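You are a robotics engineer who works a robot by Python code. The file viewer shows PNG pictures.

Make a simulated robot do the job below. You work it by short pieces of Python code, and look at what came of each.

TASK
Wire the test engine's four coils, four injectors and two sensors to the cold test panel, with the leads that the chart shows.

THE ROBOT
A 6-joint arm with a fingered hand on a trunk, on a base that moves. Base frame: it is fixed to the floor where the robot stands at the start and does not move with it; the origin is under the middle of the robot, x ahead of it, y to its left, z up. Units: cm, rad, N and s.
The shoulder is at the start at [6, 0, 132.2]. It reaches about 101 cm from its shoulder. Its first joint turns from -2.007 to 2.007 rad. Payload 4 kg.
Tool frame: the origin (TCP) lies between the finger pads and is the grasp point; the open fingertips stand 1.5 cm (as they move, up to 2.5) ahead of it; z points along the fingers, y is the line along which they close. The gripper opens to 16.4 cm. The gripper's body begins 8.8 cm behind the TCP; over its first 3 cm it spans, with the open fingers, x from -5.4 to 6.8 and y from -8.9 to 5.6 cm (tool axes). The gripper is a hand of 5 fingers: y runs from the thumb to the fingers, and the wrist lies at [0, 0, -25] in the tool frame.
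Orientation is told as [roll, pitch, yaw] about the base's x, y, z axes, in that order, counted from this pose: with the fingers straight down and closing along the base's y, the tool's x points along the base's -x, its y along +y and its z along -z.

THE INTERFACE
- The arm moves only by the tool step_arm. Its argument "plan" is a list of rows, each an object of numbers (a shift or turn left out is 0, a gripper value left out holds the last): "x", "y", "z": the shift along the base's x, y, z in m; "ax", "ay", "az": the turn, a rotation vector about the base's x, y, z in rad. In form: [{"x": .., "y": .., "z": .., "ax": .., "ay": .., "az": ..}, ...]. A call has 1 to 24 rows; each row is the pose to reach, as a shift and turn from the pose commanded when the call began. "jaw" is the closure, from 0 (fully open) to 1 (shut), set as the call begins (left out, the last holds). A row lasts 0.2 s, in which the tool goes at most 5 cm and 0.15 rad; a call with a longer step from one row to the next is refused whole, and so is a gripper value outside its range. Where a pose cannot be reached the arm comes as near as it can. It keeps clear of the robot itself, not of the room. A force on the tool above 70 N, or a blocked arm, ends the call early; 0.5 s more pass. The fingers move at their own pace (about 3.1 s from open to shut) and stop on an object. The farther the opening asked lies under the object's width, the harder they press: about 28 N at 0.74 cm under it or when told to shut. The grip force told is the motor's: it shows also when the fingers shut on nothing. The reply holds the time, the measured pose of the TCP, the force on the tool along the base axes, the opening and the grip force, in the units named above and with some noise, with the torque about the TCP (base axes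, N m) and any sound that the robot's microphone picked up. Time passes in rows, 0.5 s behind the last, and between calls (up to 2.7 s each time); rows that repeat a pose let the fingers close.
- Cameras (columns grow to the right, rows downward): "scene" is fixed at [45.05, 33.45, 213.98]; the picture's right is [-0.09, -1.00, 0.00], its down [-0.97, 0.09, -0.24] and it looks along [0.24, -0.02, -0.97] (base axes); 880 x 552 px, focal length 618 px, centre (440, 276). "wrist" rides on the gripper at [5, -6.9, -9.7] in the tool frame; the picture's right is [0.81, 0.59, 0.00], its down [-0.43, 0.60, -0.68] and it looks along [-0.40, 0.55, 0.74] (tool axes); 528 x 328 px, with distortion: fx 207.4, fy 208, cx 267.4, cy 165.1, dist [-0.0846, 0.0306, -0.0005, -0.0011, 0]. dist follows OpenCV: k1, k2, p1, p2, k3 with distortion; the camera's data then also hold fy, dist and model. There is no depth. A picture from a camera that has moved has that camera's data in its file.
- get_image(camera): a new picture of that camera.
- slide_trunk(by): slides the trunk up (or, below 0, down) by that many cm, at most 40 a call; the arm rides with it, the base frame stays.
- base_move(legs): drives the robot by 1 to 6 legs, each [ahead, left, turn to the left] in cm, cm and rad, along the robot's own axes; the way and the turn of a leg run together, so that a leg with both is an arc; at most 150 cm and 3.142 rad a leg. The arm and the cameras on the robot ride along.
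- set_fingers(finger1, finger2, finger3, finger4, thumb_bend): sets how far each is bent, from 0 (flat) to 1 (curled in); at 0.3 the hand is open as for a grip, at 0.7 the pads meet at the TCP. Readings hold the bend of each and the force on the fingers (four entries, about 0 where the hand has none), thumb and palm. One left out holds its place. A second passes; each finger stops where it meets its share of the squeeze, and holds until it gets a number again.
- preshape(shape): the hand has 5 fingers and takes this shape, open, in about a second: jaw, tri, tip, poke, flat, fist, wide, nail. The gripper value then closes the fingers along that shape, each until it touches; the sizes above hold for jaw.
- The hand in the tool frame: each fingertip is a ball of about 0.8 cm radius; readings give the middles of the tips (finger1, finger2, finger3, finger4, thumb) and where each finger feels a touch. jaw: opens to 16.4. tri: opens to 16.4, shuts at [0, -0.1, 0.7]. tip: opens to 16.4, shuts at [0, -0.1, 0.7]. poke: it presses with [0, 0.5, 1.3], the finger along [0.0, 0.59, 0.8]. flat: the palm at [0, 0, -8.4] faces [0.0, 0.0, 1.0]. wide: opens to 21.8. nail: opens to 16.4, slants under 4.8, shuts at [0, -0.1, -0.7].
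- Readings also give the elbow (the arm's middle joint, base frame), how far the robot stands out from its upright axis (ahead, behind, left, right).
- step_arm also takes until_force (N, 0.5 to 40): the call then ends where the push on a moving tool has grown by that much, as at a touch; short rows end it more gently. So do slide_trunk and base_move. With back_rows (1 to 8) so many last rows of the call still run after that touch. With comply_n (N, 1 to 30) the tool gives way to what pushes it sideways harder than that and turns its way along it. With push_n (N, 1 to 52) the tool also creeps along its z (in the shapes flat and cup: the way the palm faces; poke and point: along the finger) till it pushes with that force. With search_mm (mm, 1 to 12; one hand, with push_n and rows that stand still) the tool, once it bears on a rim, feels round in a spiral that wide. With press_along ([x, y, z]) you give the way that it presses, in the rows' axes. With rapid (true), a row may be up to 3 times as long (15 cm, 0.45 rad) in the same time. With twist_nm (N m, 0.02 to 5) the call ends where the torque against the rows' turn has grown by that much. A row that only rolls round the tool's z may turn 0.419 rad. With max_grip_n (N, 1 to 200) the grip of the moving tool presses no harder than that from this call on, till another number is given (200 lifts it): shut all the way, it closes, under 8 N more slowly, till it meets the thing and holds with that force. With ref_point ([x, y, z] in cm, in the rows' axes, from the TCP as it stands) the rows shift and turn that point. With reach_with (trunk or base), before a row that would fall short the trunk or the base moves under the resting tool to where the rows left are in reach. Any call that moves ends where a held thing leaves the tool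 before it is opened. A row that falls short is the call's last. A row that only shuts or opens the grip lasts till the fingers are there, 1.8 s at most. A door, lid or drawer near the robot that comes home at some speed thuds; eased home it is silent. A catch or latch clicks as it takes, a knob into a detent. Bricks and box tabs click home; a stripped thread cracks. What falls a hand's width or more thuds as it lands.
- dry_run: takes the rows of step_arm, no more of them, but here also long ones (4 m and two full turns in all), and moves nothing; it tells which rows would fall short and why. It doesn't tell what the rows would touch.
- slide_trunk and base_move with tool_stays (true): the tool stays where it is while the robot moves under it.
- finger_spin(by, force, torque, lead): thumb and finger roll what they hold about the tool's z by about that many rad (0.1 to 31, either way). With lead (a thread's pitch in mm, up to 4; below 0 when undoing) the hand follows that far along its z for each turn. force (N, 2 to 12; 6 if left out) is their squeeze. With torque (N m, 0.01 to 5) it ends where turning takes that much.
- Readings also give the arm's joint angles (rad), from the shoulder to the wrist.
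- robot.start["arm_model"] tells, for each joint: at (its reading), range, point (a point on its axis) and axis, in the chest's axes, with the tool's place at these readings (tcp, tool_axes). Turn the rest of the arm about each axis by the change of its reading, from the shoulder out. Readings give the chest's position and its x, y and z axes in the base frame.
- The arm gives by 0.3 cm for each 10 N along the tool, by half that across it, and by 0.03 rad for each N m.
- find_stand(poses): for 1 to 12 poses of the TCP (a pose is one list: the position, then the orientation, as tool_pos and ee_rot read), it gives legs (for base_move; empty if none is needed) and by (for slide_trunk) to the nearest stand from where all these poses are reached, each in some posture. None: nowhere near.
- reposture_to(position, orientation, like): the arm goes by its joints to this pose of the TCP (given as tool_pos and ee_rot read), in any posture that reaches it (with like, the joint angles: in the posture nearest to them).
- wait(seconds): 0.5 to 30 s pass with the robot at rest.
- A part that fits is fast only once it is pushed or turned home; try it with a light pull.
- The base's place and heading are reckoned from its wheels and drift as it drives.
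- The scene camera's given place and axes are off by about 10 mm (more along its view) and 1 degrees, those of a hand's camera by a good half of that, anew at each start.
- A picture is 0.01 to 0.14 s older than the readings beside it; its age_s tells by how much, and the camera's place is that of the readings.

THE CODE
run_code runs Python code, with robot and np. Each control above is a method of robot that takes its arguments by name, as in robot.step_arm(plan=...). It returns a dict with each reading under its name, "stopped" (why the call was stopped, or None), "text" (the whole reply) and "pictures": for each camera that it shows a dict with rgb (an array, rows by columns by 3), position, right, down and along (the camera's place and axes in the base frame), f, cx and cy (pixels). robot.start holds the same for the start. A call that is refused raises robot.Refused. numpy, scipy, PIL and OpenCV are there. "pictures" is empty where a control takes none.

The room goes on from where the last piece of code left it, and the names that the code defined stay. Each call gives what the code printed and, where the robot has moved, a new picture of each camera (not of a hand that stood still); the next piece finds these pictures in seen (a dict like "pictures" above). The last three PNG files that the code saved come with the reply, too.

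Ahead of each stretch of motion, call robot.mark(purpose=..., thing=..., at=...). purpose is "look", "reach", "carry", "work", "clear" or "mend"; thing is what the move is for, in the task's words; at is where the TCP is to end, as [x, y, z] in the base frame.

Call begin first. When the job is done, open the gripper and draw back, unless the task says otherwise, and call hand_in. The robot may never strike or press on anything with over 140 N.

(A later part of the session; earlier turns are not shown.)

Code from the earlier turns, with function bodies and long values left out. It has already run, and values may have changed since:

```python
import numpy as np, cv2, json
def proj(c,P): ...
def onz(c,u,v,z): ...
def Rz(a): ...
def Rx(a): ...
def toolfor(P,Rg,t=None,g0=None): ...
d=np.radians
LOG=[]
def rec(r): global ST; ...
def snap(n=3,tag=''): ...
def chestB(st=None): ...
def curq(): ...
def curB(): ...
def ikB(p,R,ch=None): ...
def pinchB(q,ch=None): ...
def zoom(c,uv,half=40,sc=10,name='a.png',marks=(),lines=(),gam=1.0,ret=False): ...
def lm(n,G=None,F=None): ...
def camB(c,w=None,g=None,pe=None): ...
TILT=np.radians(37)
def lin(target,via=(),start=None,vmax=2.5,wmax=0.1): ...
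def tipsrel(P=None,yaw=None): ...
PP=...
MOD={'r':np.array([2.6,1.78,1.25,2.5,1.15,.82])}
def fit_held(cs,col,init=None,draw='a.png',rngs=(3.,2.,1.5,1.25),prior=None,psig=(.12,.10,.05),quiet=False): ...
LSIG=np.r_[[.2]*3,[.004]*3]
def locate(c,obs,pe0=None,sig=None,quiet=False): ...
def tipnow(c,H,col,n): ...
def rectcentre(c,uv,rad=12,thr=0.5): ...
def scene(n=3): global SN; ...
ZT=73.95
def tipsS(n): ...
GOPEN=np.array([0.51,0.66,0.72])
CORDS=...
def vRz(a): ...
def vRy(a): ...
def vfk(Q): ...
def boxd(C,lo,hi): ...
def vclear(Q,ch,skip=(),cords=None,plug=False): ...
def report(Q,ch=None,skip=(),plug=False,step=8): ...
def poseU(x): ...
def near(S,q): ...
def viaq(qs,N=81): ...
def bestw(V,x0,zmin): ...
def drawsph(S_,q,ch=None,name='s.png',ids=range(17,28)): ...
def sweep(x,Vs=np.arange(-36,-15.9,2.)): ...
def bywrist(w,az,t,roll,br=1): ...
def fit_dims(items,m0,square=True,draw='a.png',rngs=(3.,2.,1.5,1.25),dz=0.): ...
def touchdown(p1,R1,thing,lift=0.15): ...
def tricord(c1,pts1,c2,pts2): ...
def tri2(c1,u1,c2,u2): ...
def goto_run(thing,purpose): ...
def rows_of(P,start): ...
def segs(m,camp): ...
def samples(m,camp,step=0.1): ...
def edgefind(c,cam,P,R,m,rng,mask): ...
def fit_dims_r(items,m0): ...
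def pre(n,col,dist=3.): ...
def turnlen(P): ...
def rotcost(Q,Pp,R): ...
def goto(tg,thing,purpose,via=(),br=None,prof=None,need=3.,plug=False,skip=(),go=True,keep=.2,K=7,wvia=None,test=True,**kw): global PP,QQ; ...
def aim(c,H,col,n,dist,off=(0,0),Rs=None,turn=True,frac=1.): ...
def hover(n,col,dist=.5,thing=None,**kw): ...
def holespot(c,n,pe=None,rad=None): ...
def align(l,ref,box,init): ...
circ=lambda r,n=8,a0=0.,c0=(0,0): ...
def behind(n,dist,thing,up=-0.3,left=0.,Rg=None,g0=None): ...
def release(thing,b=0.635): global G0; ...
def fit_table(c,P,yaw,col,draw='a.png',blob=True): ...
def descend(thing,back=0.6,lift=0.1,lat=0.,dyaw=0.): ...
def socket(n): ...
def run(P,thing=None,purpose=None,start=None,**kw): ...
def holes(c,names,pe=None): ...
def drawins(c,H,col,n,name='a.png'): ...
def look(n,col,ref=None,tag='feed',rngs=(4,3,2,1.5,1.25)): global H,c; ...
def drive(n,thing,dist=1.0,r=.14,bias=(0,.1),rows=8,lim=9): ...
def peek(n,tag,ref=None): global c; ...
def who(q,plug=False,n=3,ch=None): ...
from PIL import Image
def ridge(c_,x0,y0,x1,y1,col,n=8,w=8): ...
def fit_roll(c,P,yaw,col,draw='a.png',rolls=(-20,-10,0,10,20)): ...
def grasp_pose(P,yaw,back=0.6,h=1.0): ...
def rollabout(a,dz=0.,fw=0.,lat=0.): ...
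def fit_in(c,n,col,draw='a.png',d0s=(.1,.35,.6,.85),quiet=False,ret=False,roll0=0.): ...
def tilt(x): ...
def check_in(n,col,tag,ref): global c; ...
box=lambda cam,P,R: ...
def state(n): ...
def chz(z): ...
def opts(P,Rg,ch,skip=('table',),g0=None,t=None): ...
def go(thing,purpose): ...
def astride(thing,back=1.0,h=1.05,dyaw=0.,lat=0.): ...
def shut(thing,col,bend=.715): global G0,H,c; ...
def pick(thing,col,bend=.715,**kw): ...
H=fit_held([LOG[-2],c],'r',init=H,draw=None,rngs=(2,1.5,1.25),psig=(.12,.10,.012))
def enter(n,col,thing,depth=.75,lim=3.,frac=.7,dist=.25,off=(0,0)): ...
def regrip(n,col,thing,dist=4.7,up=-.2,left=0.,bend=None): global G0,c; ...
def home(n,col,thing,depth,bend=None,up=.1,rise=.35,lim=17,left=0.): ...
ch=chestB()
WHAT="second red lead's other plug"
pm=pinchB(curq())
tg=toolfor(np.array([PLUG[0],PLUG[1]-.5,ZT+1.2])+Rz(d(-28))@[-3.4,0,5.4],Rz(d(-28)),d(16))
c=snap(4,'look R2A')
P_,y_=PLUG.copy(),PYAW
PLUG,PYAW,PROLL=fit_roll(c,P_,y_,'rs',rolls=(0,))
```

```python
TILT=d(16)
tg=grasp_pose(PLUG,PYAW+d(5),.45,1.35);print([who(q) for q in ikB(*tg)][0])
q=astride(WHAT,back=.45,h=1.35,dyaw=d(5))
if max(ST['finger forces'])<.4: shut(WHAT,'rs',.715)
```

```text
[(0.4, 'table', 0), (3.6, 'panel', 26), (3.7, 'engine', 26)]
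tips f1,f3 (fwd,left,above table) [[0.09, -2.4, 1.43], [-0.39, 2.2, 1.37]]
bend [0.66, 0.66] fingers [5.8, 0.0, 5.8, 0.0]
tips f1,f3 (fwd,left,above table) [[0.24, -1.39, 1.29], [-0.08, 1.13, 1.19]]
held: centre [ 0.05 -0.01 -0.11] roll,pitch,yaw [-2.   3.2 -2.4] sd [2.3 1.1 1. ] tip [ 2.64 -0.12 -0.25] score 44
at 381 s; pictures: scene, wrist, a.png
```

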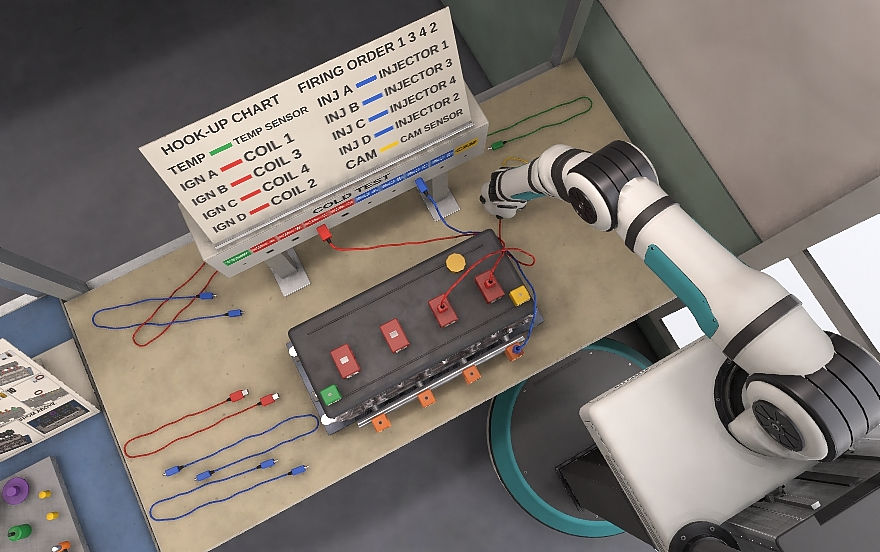

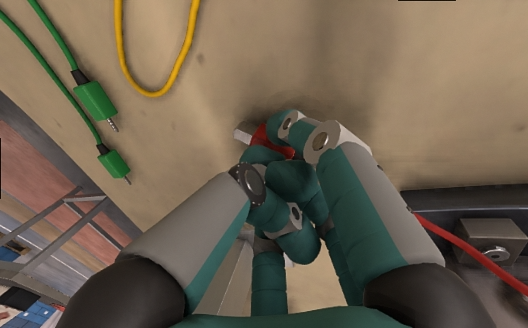

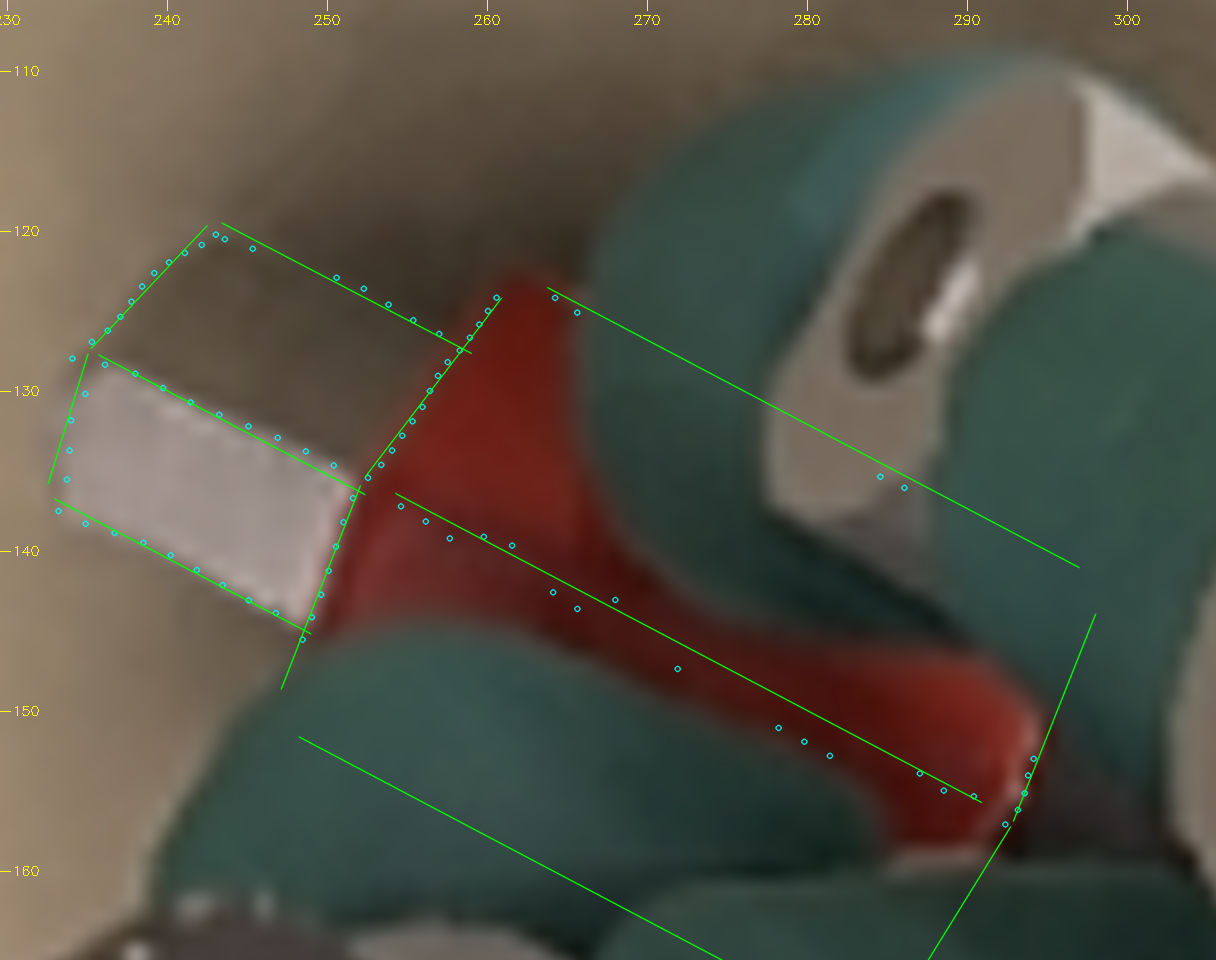

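```python
pm=pinchB(curq());YW=d(-40)
tg=toolfor((88.5,-34,ZT+1.75),Rz(YW)@Rx(d(24)))
goto(tg,WHAT,"carry",via=[pm+[-.5,-1.5,2.],(89.5,-32,78)],br=1,keep=1.,vmax=2.2,wmax=.09,need=1.5,test=False);print(QQ[::20].round(2))
r=go(WHAT,"carry")
p0,R0=curB();P=[(p0+[0,0,-z_],R0) for z_ in(.15,.3,.42,.54,.66)]
r=rec(robot.step_arm(plan=rows_of(P,(p0,R0)),until_force=1.5));print(r['stopped'],r['finger forces'],r['wrist_force'])
PLUG=np.array([88.5,-34,74.8]);PYAW=YW;tipsrel()
c=snap(3,'set R2A');SN=scene();zoom(SN,(520,235),(65,65),7,'s.png',gam=.75)
```

```text
min clear -0.14 at 80 (sphere 0), margin 0.96, min|j6| 0.00, rows 5
[95, -24, 75]:0.5 [94, -25, 77]:1.2 [94, -26, 77]:2.2 [93, -27, 78]:2.4 [92, -29, 78]:2.5 [90, -31, 78]:2.5 [89, -32, 78]:2.0 [89, -33, 77]:0.7 [88, -34, 76]:-0.1
[-0.1   1.69  1.11 -0.94  0.24 -0.82] -> [ 0.3   1.64  1.45 -0.6  -0.46 -1.43] turn [0.46, 0.42]
[[-0.1   1.69  1.11 -0.94  0.24 -0.82]
 [-0.01  1.6   1.25 -0.81  0.08 -1.01]
 [ 0.11  1.56  1.38 -0.68 -0.11 -1.22]
 [ 0.22  1.55  1.48 -0.61 -0.29 -1.37]
 [ 0.3   1.64  1.45 -0.6  -0.46 -1.43]]
at [ 0.3   1.64  1.45 -0.58 -0.47 -1.44] off [-0.    0.05 -0.05] fingers 5.8 5.8 []
stopped in row 4: the force on the tool changed by as much as was asked; the commanded pose now lies on the row's line, as far along as the tool got [5.9, 0.0, 6.3, 0.1, 0.0, 0.0] [0.0, 0.3, 1.6]
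tips f1,f3 (fwd,left,above table) [[-0.03, -1.16, 1.04], [0.02, 1.27, 1.96]]
at 385 s; pictures: scene, wrist, s.png
```

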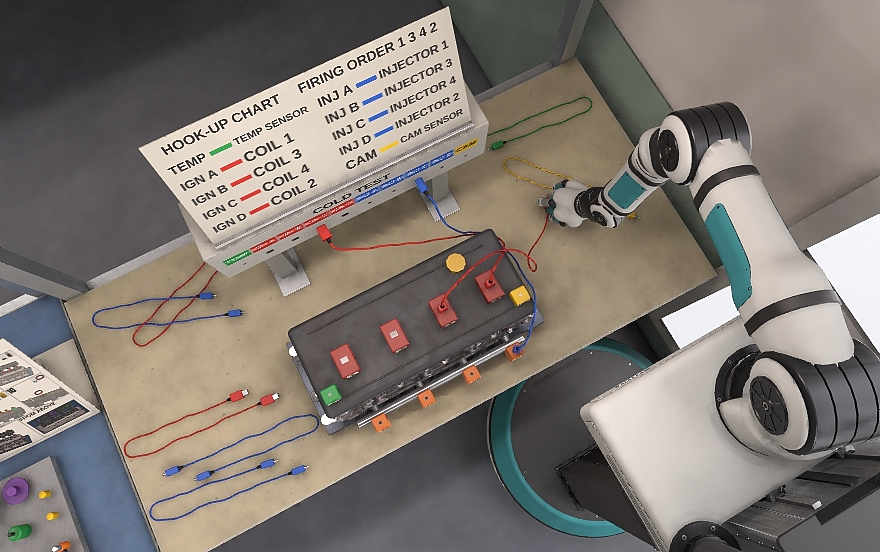

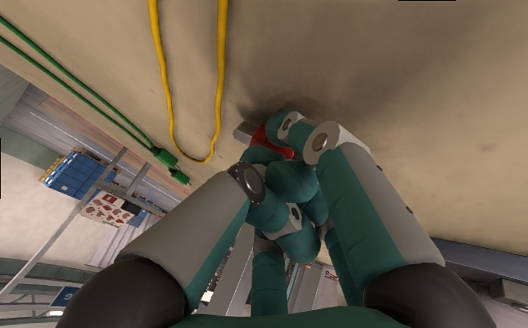

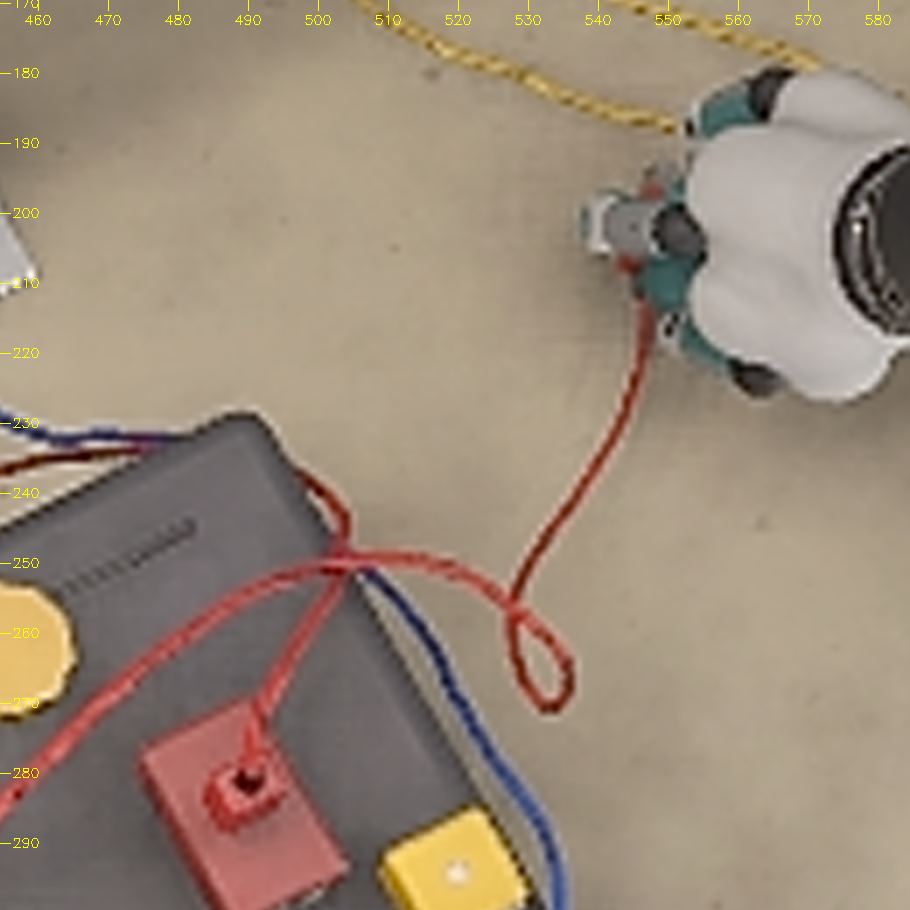

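```python
pm=pinchB(curq())
tg=toolfor((88.3,-33.8,ZT+1.72),Rz(YW)@Rx(d(-25)));print([(q.round(2),who(q)) for q in ikB(*tg)])
P=lin(tg,via=[(curB()[0]+tg[0])/2+[0,0,.5]],vmax=2.,wmax=.12);print(len(P),robot.dry_run(plan=rows_of(P,curB()))['text'].split('\n')[0])
```

```text
[(array([-0.07,  1.77,  0.98, -0.86,  0.69, -1.03]), [(-0.2, 'table', 4), (3.6, 'panel', 26), (3.7, 'engine', 26)]), (array([-0.07,  1.77,  0.98,  2.28, -0.69,  2.11]), [(-0.2, 'table', 4), (3.6, 'panel', 26), (3.7, 'engine', 26)])]
9 would fall short: row 5, 6, 7, 8, 9 (row 5: joint 6 at its end (1 is at the shoulder); short by 0.3 cm and 0.07 rad; another posture of the arm reaches the last pose; with reach_with the robot looks for a place from which the rows are in reach)
at 385 s; pictures: scene, wrist
```

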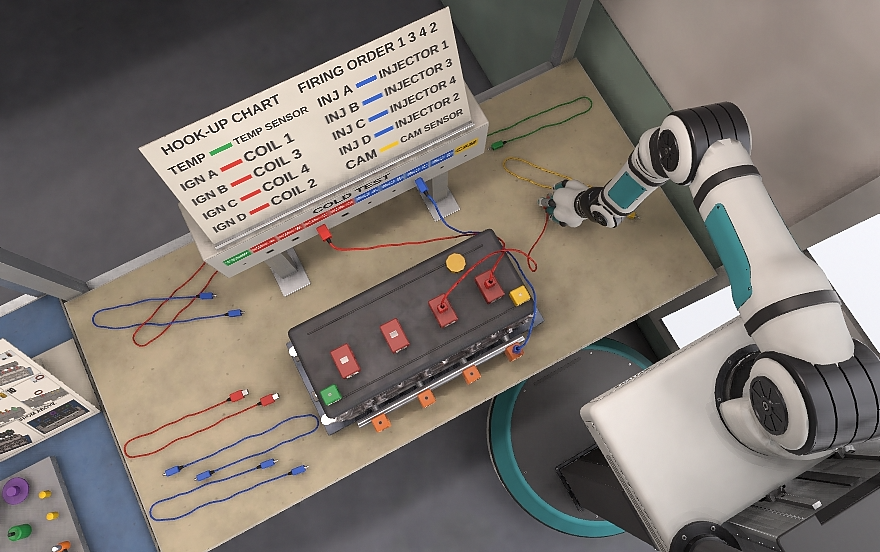

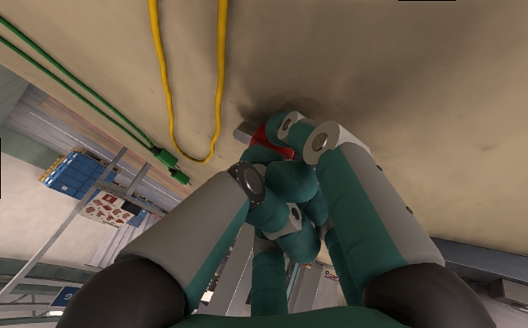

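```python
goto(tg,WHAT,"carry",via=[(88.4,-33.9,ZT+2.3)],br=0,keep=3.,vmax=2.,wmax=.12,need=.5,test=False);print(QQ[::20].round(2))
r=go(WHAT,"carry")
if r:
    p0,R0=curB();P=[(p0+[0,0,-z_],R0) for z_ in(.15,.3,.42,.54,.66)]
    r=rec(robot.step_arm(plan=rows_of(P,(p0,R0)),until_force=1.5));print(r['stopped'],r['finger forces'],r['wrist_force'])
    PLUG=np.array([88.3,-33.8,74.8]);tipsrel()
    robot.mark(purpose="work",thing="tip the red plug onto its flat side",at=[float(v) for v in ST['tool_pos']])
    r=rec(robot.set_fingers(finger3=.6));print(r['bend'],r['finger forces']);tipsrel()
    c=snap(3,'tip R2A');zoom(c,(268,140),(45,35),12,'a.png',gam=.65)
```

```text
min clear -0.26 at 0 (sphere 0), margin 0.72, min|j6| 0.00, rows 8
[88, -34, 76]:-0.3 [88, -34, 76]:0.0 [88, -34, 76]:0.5 [88, -34, 76]:0.9 [88, -34, 76]:1.3 [88, -34, 76]:0.9 [88, -34, 76]:0.5 [88, -34, 76]:0.1 [88, -34, 76]:-0.2
[ 0.3   1.65  1.44 -0.59 -0.47 -1.44] -> [-0.07  1.77  0.98 -0.86  0.69 -1.03] turn [0.9, 0.86]
[[ 0.3   1.65  1.44 -0.59 -0.47 -1.44]
 [ 0.22  1.59  1.4  -0.66 -0.16 -1.33]
 [ 0.13  1.6   1.31 -0.78  0.13 -1.16]
 [ 0.02  1.65  1.18 -0.85  0.41 -1.05]
 [-0.07  1.77  0.98 -0.86  0.69 -1.03]]
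at [-0.07  1.76  1.   -0.86  0.69 -1.03] off [-0.02 -0.08  0.2 ] fingers 6.0 6.1 []
stopped in row 4: the force on the tool changed by as much as was asked; the commanded pose now lies on the row's line, as far along as the tool got [6.6, 0.0, 6.0, 0.0, 0.1, 0.1] [-1.4, 0.1, 0.8]
tips f1,f3 (fwd,left,above table) [[0.04, -1.17, 2.23], [-0.02, 1.11, 1.01]]
[0.66, 0.81, 0.63, 0.91, 1.0] [0.1, 0.1, 4.9, 0.1, 0.0, 0.0]
tips f1,f3 (fwd,left,above table) [[0.22, -1.09, 2.26], [-0.14, 1.83, 0.87]]
at 390 s; pictures: scene, wrist, a.png
```

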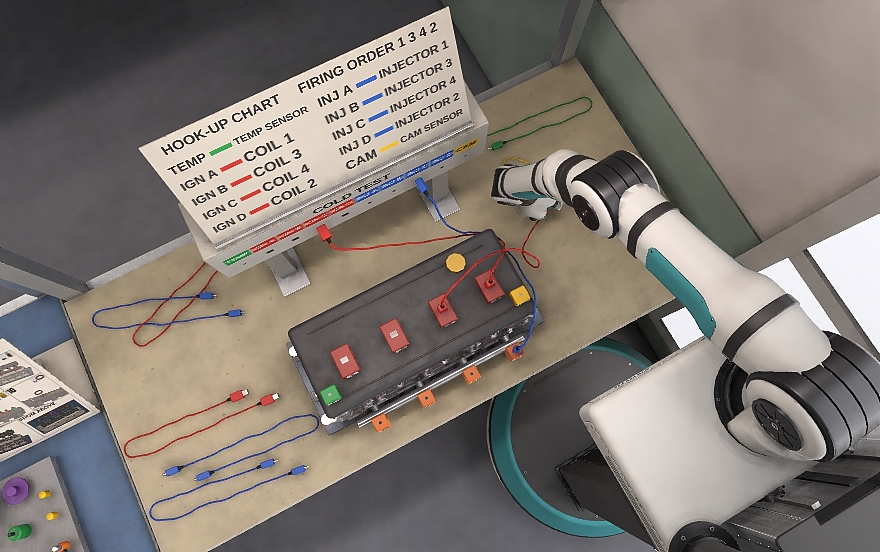

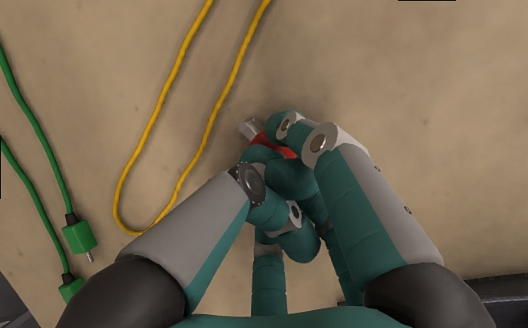

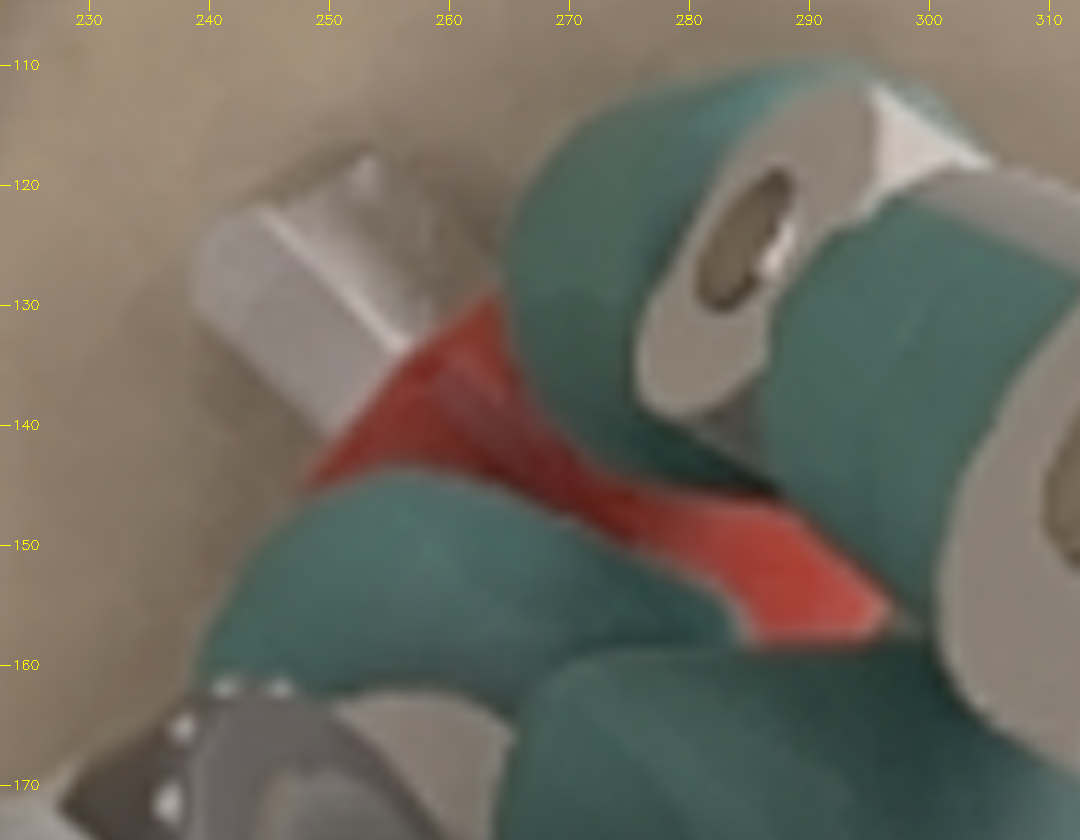

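```python
p0,R0=curB();L=Rz(YW)[:,1]
r=run([(p0+L*.4+[0,0,.3],R0),(p0+L*1.0+[0,0,.55],R0),(p0+L*1.6+[0,0,.9],R0)],"tip the red plug onto its flat side","work");print(r['finger forces'])
c=snap(2,'tipped');a1=zoom(c,(268,135),(50,40),7,None,gam=.65,ret=True)
TILT=d(27);G0=GOPEN.copy();Pn=np.array([88.3,-33.8,ZT+1.])+L*1.0
tg=toolfor(Pn+Rz(d(-45))@[-3.6,0,4.6],Rz(d(-45)));pm=pinchB(curq())
goto(tg,WHAT,"reach",via=[pm+[-.5,.7,2.5]],br=0,keep=2.,vmax=2.,wmax=.1,need=1.,test=False);r=go(WHAT,"reach")
release(WHAT,.62);print(ST['bend'])
c=snap(4,'look R2A 2');Image.fromarray(np.hstack([a1,zoom(c,(268,110),(50,40),7,None,gam=.65,ret=True)])).save('b.png')
```

```text
[0.1, 0.0, 3.2, 0.1, 0.0, 0.0]
min clear 0.53 at 0 (sphere 4), margin 0.67, min|j6| 0.40, rows 8
[89, -32, 76]:0.5 [89, -32, 77]:1.0 [88, -32, 78]:1.8 [88, -32, 78]:2.6 [88, -32, 79]:3.2 [88, -32, 79]:3.7 [88, -31, 79]:4.0 [87, -31, 79]:4.3 [86, -30, 80]:4.4
[-0.09  1.76  0.97 -0.82  0.72 -1.06] -> [-0.06  1.51  1.57 -2.19  0.44  0.53] turn [0.48, 0.48]
at [-0.06  1.52  1.57 -2.2   0.44  0.55] off [ 0.17  0.08 -0.03] fingers 0.0 0.0 []
fingers [0.1, 0.0, 0.0, 0.0, 0.0, 0.1] []
[0.62, 0.81, 0.62, 0.91, 1.0]
at 395 s; pictures: scene, wrist, b.png
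```

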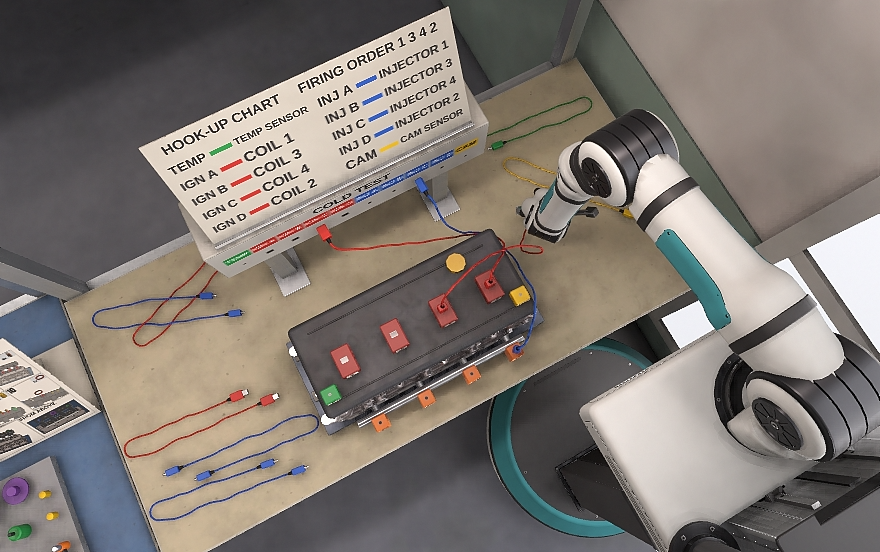

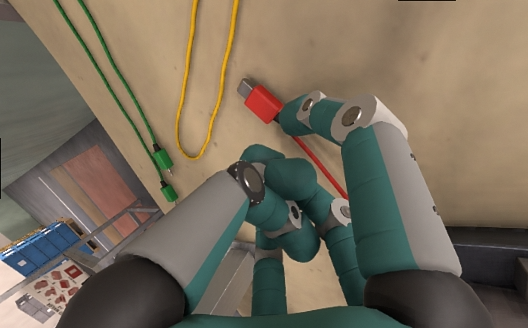

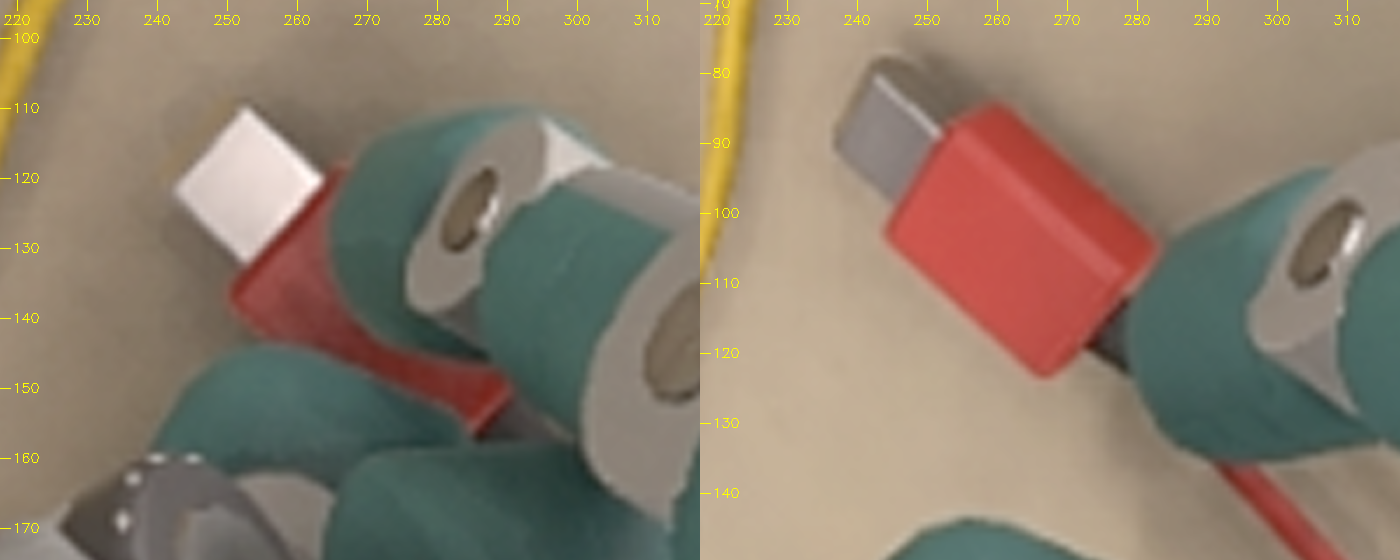

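```python
P_=onz(camB(c),263,103,ZT+.8);PLUG,PYAW=fit_table(c,P_,d(-55),'r')
for t in(27,32,37):
    TILT=d(t);tg=grasp_pose(PLUG,PYAW,1.,1.05);q=near(ikB(*tg),curq());print(t,q.round(2),who(q,n=4))
TILT=d(30)
```

```text
flat fit [ 89.45 -32.91  74.58] yaw -59.3 n 77 med 0.07
table fit [ 89.37 -32.92] yaw -59.6 n 148 med 0.15
27 [-0.05  1.68  1.29 -1.71  0.41  0.27] [(-0.0, 'table', 0), (2.9, 'C3', 26), (3.4, 'R1', 26), (3.6, 'engine', 26)]
32 [-0.09  1.7   1.28 -1.76  0.51  0.36] [(-0.0, 'table', 0), (0.7, 'C3', 26), (1.2, 'R1', 26), (1.6, 'engine', 26)]
37 [-0.13  1.73  1.26 -1.78  0.6   0.42] [(-1.5, 'C3', 26), (-1.0, 'R1', 26), (-0.4, 'engine', 26), (-0.0, 'table', 0)]
at 395 s; pictures: a.png
```

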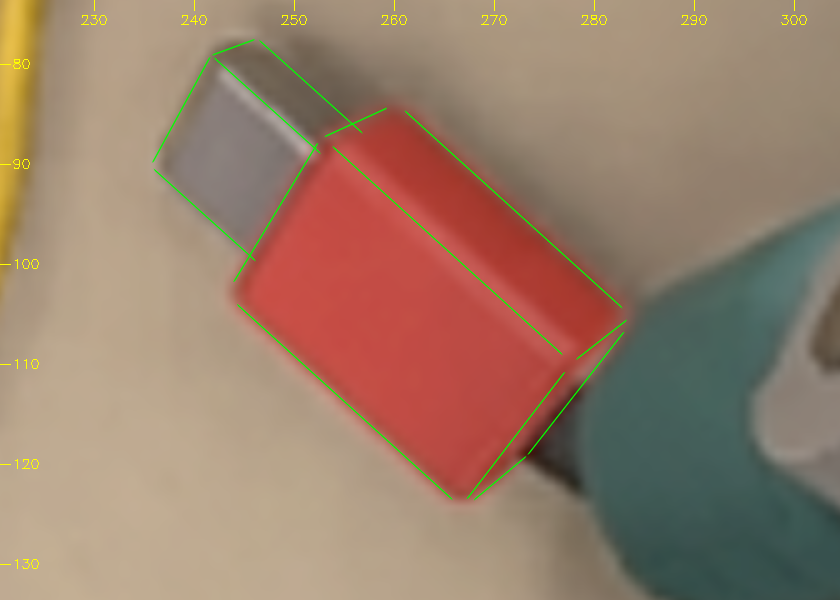

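```python
TILT=d(28)
q=astride(WHAT,back=1.05,h=1.05)
c=snap(2,'astride R2A');P2,y2=fit_table(c,PLUG,PYAW,'r',blob=False,draw=None)
if np.linalg.norm((P2-PLUG)[:2])<.3 and abs(y2-PYAW)<d(6) and max(ST['finger forces'])<.35: shut(WHAT,'r',.70)
```

```text
tips f1,f3 (fwd,left,above table) [[-0.97, -2.42, 1.01], [-1.04, 2.23, 0.89]]
tips f1,f3 (fwd,left,above table) [[-0.98, -2.26, 1.31], [-1.07, 2.39, 1.22]]
tips f1,f3 (fwd,left,above table) [[-1.04, -2.38, 1.18], [-1.13, 2.26, 1.09]]
table fit [ 89.38 -32.89] yaw -59.5 n 102 med 0.12
bend [0.64, 0.64] fingers [8.2, 0.1, 5.7, 0.0]
tips f1,f3 (fwd,left,above table) [[-0.62, -1.6, 1.12], [-0.71, 1.45, 1.04]]
held: centre [ 0.81  0.01 -0.24] roll,pitch,yaw [ 2.  -0.6  0.4] sd [1.9 1.  0.8] tip [ 3.41  0.03 -0.21] score 55
at 399 s; pictures: scene, wrist, a.png
```

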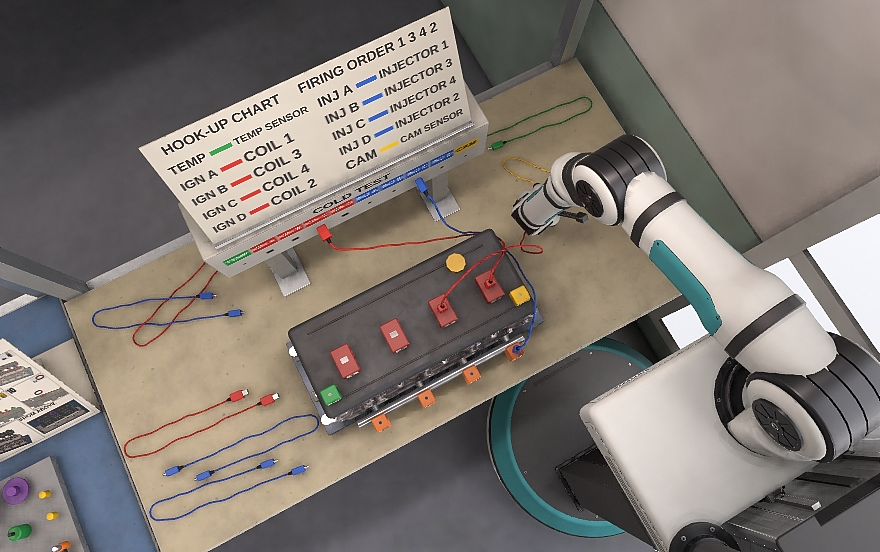

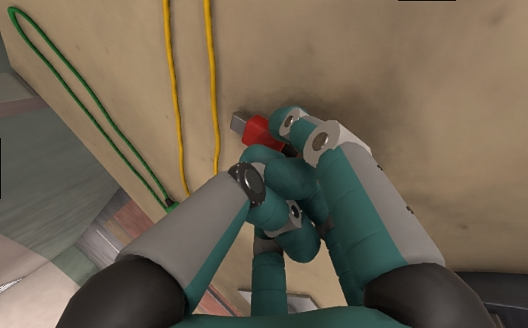

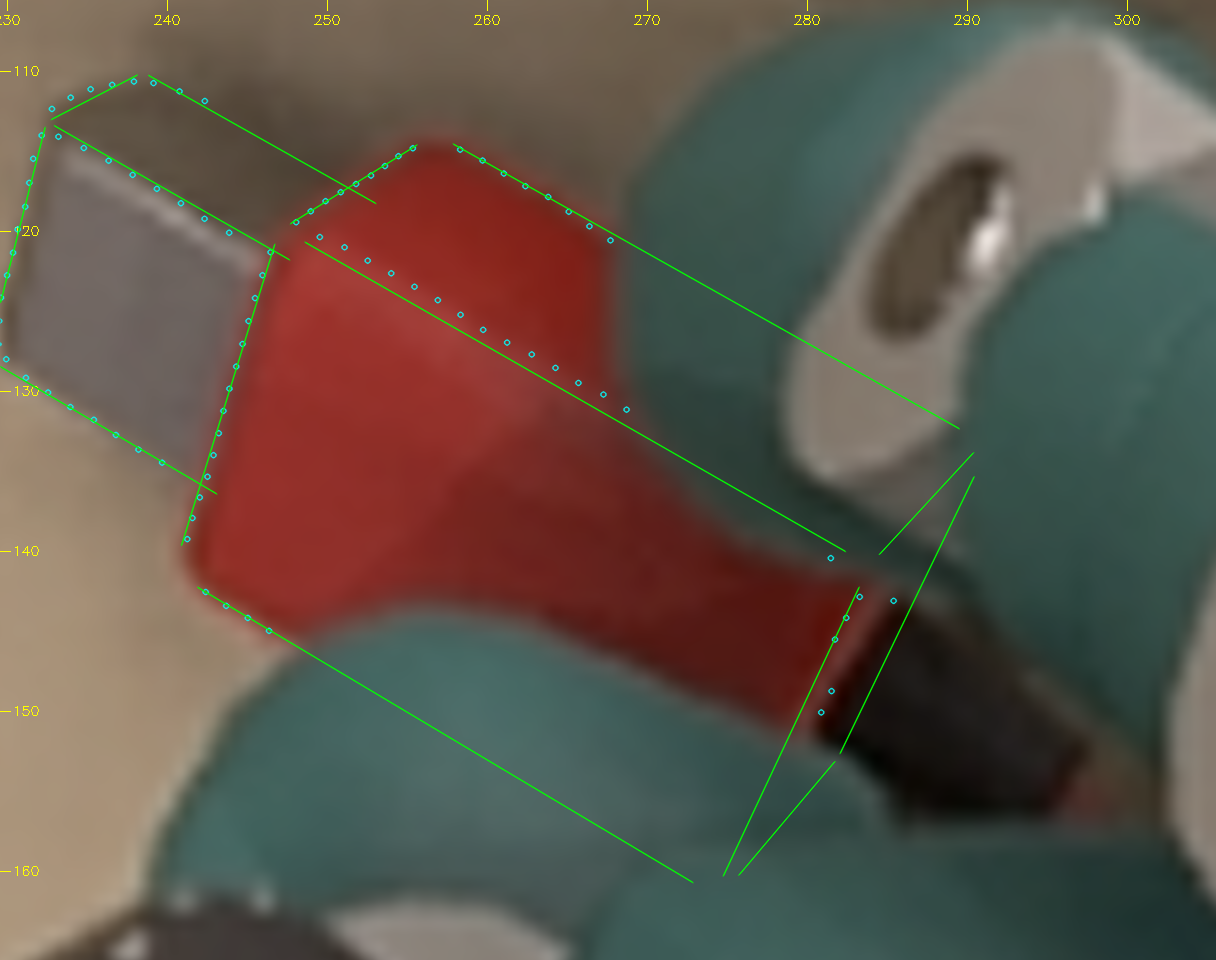

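```python
SK='pIGNB';pm=pinchB(curq());tg=pre(SK,'r',3.)
goto(tg,WHAT,"carry",via=[pm+[0,-.5,6],(88,-31,105),(84,-20,131),(84,-3,139),(87,15,128),(90,21.5,113)],br=0,keep=.8,prof=[(.08,.01),(.85,.97)],plug=True,K=9,vmax=4.2,wmax=.13,need=3.,test=False)
Pp=vclear(QQ,chestB())[1];print(np.linalg.norm(Pp-[74.2,2.8,100.5],axis=1).max().round(1));print(QQ[::10].round(2),len(PP))
```

```text
min clear 0.25 at 0 (sphere 0), margin 0.33, min|j6| 0.43, rows 31
[89, -32, 75]:0.3 [89, -33, 88]:5.9 [88, -31, 105]:8.3 [85, -26, 122]:9.1 [84, -16, 134]:17.3 [84, -2, 139]:18.8 [86, 13, 131]:11.6 [89, 20, 118]:4.4 [91, 22, 105]:2.7
[-0.06  1.67  1.3  -1.73  0.43  0.3 ] -> [-0.83  1.14  1.27 -0.78  0.52 -1.01] turn [1.11, 1.04]
45.8
[[-0.06  1.67  1.3  -1.73  0.43  0.3 ]
 [-0.06  1.3   1.66 -1.61  0.43  0.07]
 [-0.1   0.84  1.99 -1.36  0.45 -0.28]
 [-0.23  0.36  2.21 -1.01  0.57 -0.69]
 [-0.45  0.11  2.17 -0.74  0.79 -0.97]
 [-0.69  0.18  1.93 -0.63  0.93 -1.03]
 [-0.83  0.53  1.65 -0.63  0.86 -1.  ]
 [-0.86  0.87  1.42 -0.69  0.7  -1.  ]
 [-0.83  1.14  1.27 -0.78  0.52 -1.01]] 31
at 399 s; pictures: none, as the robot has not moved
```

```python
r=go(WHAT,"carry");print(r['wrist_force'])
c=snap(4,'pre IGNB');H=fit_held(c,'r',init=H,draw=None,rngs=(4,3,2,1.5,1.25),psig=(.12,.10,.015));locate(c,holes(c,['pIGNB']));tipnow(c,H,'r',SK);drawins(c,H,'r',SK)
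```

```text
at [-0.83  1.14  1.29 -0.8   0.51 -0.99] off [ 0.07 -0.03 -0.38] fingers 5.2 5.2 []
[0.3, -0.4, -0.1]
held: centre [ 0.89  0.01 -0.26] roll,pitch,yaw [-2.8 -3.9  1.6] sd [1.7 1.1 0.6] tip [ 3.49  0.09 -0.09] score 49
pIGNB [196.9 102.5] pred [197.2 101.7] area 136.75
pose error [ 0.01 -0.04 -0.03] [-0.    0.   -0.01] res [ 0. -0.]
tip in socket frame (along,left,up) [-2.96  0.01 -0.28] roll,pitch,yaw [-2.7 -3.9  1.4]
at 406 s; pictures: scene, wrist, a.png
```

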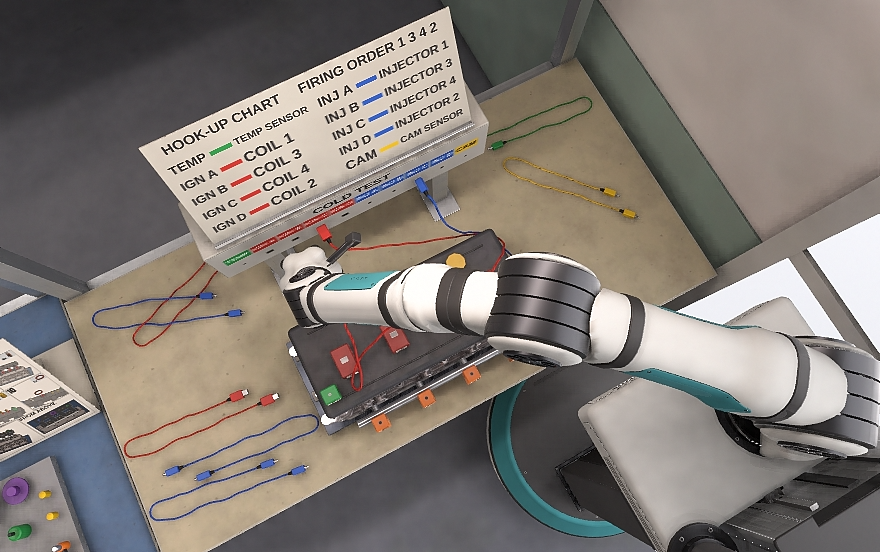

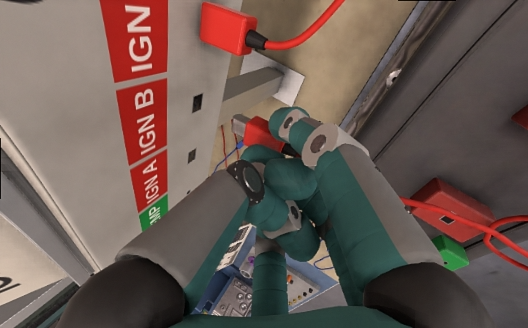

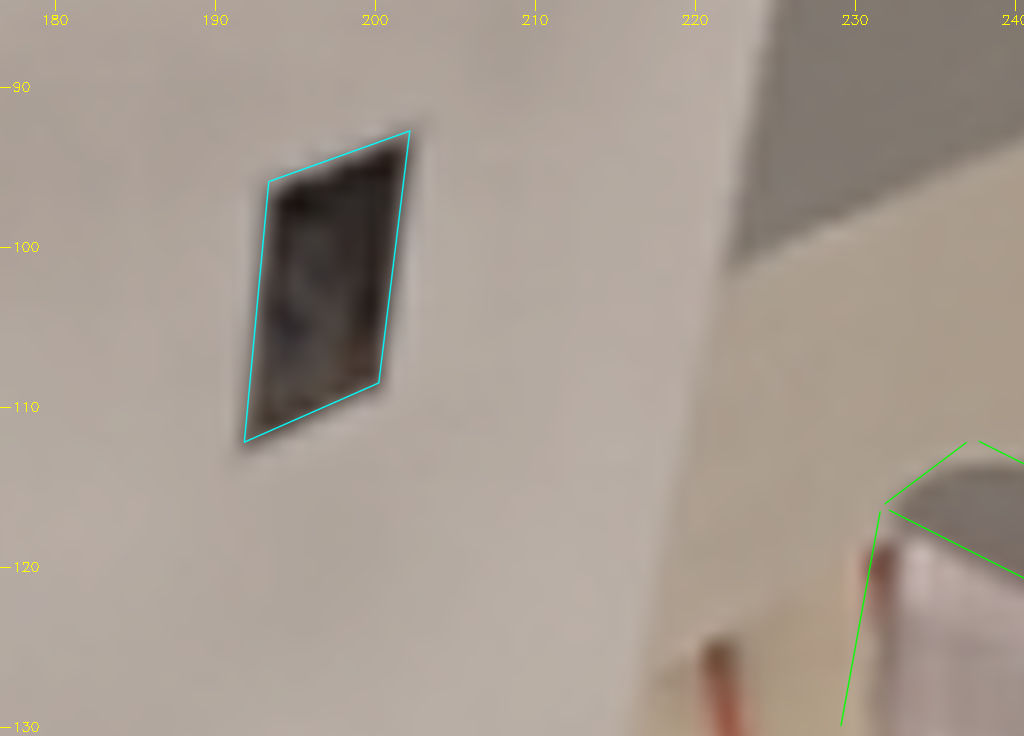

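```python
r=hover(SK,'r',dist=.55,thing=WHAT,frac=.8);print(r['finger forces'][0:3:2])
pe=c['pe'];c=snap(4,'hover IGNB');c['pe']=pe;H=fit_held([LOG[-2],c],'r',init=H,draw='b.png',rngs=(3,2,1.5,1.25),psig=(.12,.10,.015))
locate(c,holes(c,['pIGNA'],pe),pe,sig=np.r_[[.06]*3,LSIG[3:]],quiet=True);tipnow(c,H,'r',SK);drawins(c,H,'r',SK)
```

```text
[5.2, 5.1]
held: centre [ 0.91  0.01 -0.26] roll,pitch,yaw [-2.2 -4.1  1.4] sd [1.7 1.2 0.6] tip [ 3.5   0.08 -0.08] score 49
pIGNA [222.2 175.2] pred [218.4 167.6] area 315.75
tip in socket frame (along,left,up) [-0.13 -0.34  0.01] roll,pitch,yaw [-0.4 -1.2 -1. ]
at 408 s; pictures: scene, wrist, b.png, a.png
```

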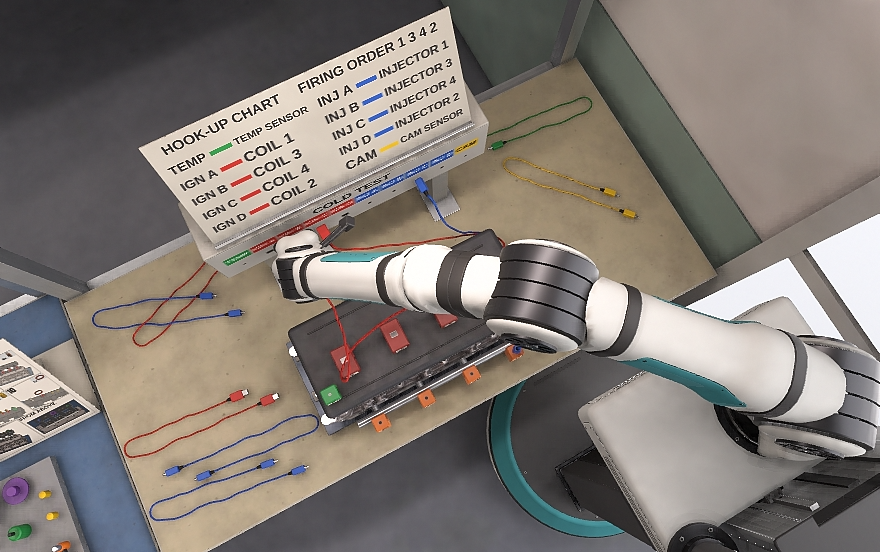

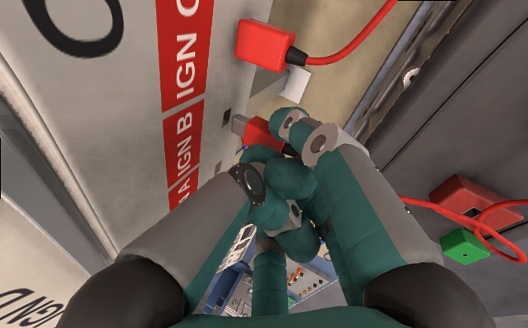

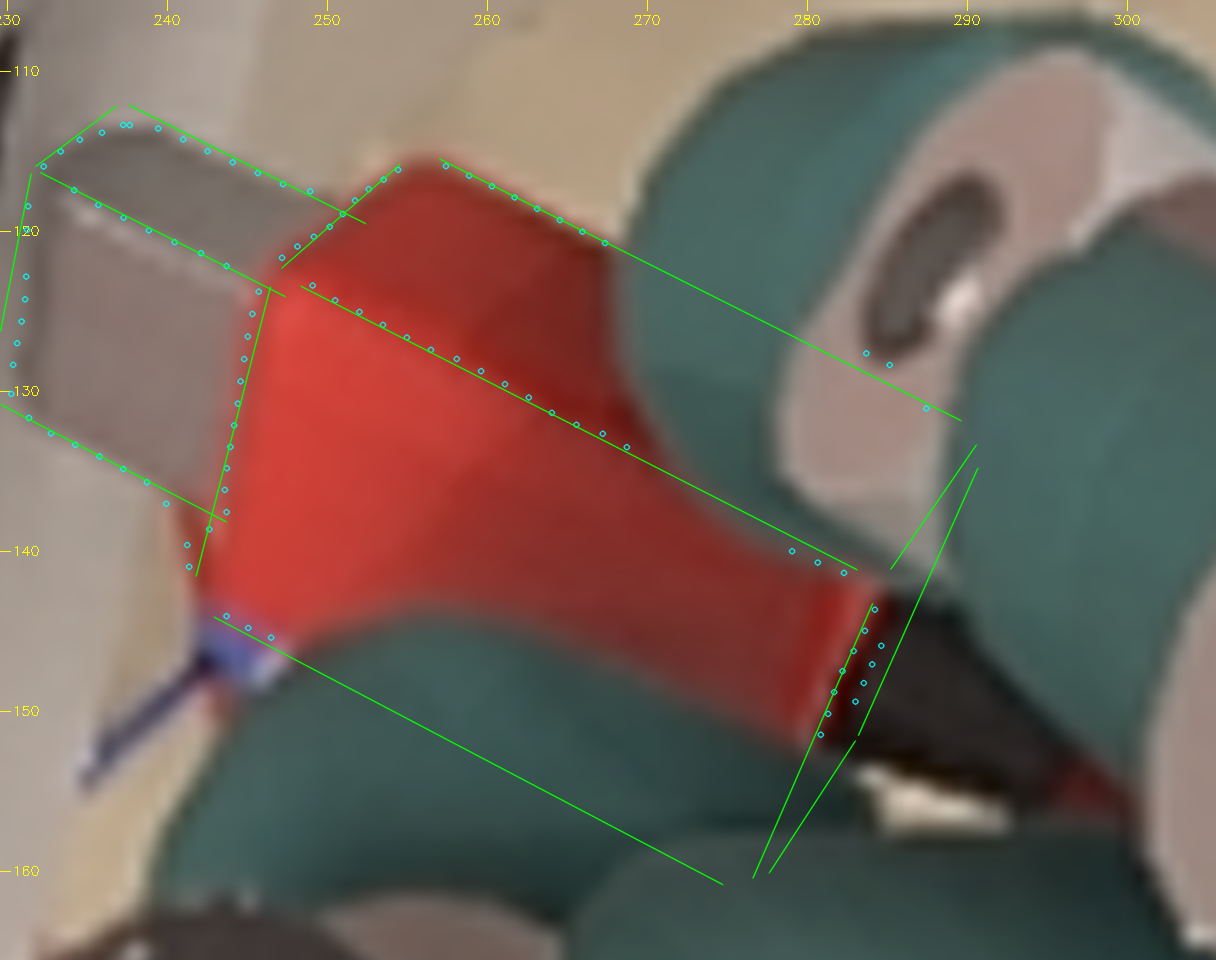

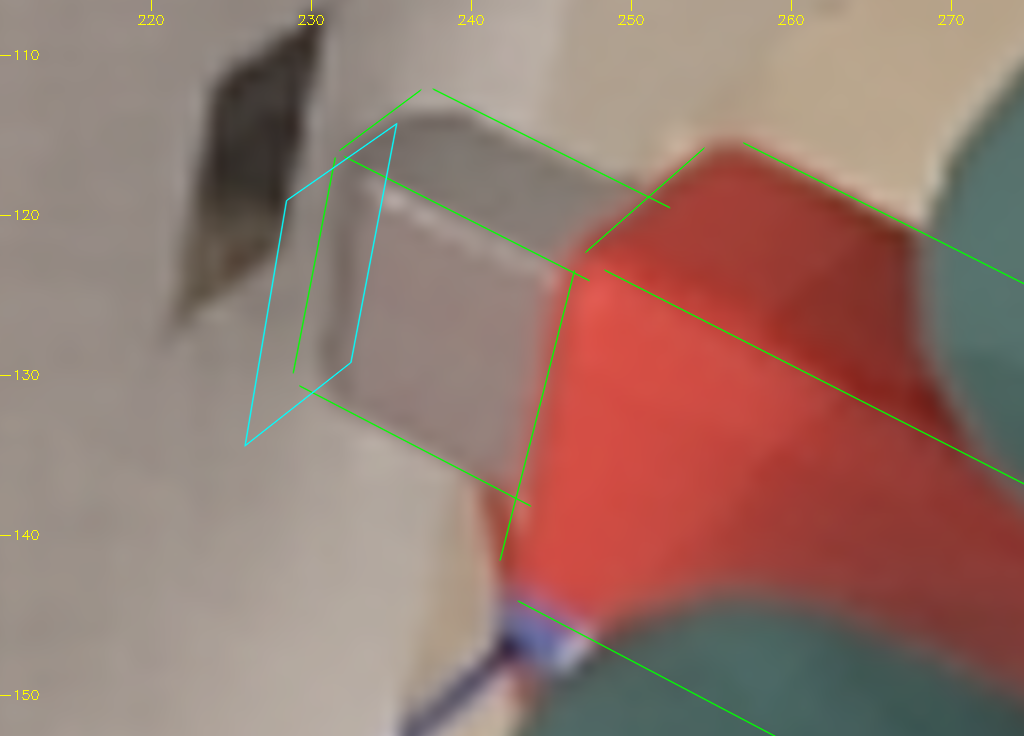

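```python
def holes(c,names,pe=None,tol=4.5):
    out={}
    for n in names:
        uv=proj(camB(c,pe=pe),lm(n));red=n[:4]=='pIGN' or(n[0]=='c' and n!='cam')
        if not(8<uv[0]<520 and 8<uv[1]<320): continue
        q,a=rectcentre(c,uv,13 if red else 9);ok=np.linalg.norm(q-uv)<tol and a<(220 if red else 110);print(n,q.round(1),'pred',uv.round(1),'area',int(a),'' if ok else 'REJECTED')
        if ok: out[n]=q
    return out
def reloc(c,names,pe,s=.07):
    ob_=holes(c,names,pe);c['pe']=pe
    if ob_: locate(c,ob_,pe,sig=np.r_[[s]*3,LSIG[3:]],quiet=True)
reloc(c,['pIGNB'],pe);e,a=tipnow(c,H,'r',SK);drawins(c,H,'r',SK,'b.png')
if np.abs(e[1:]).max()<.3:
    enter(SK,'r',"red plug into IGN B",depth=.85,lim=3.5,frac=.8)
    pe=c['pe'];c=snap(3,'enter IGNB');c['pe']=pe;state(SK);zoom(c,(248,124),(30,24),16,'a.png',gam=.7,marks=[proj(camB(c,pe=pe),lm(SK))])
```

```text
pIGNB [226.3 116.4] pred [227.2 116.8] area 88 
tip in socket frame (along,left,up) [-0.61  0.01  0.12] roll,pitch,yaw [-0.1 -1.2 -0.2]
to target [0.31 0.06 0.01] force [-2.7  0.6 -0.2] fingers [5.5, 5.2] stopped in row 7: the force on the tool 
touch [[-3.48, -0.98, 0.31], [-3.64, 0.93, 0.28]] hand centre [-3.4  -0.22  0.33]
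at 410 s; pictures: scene, wrist, b.png, a.png
```

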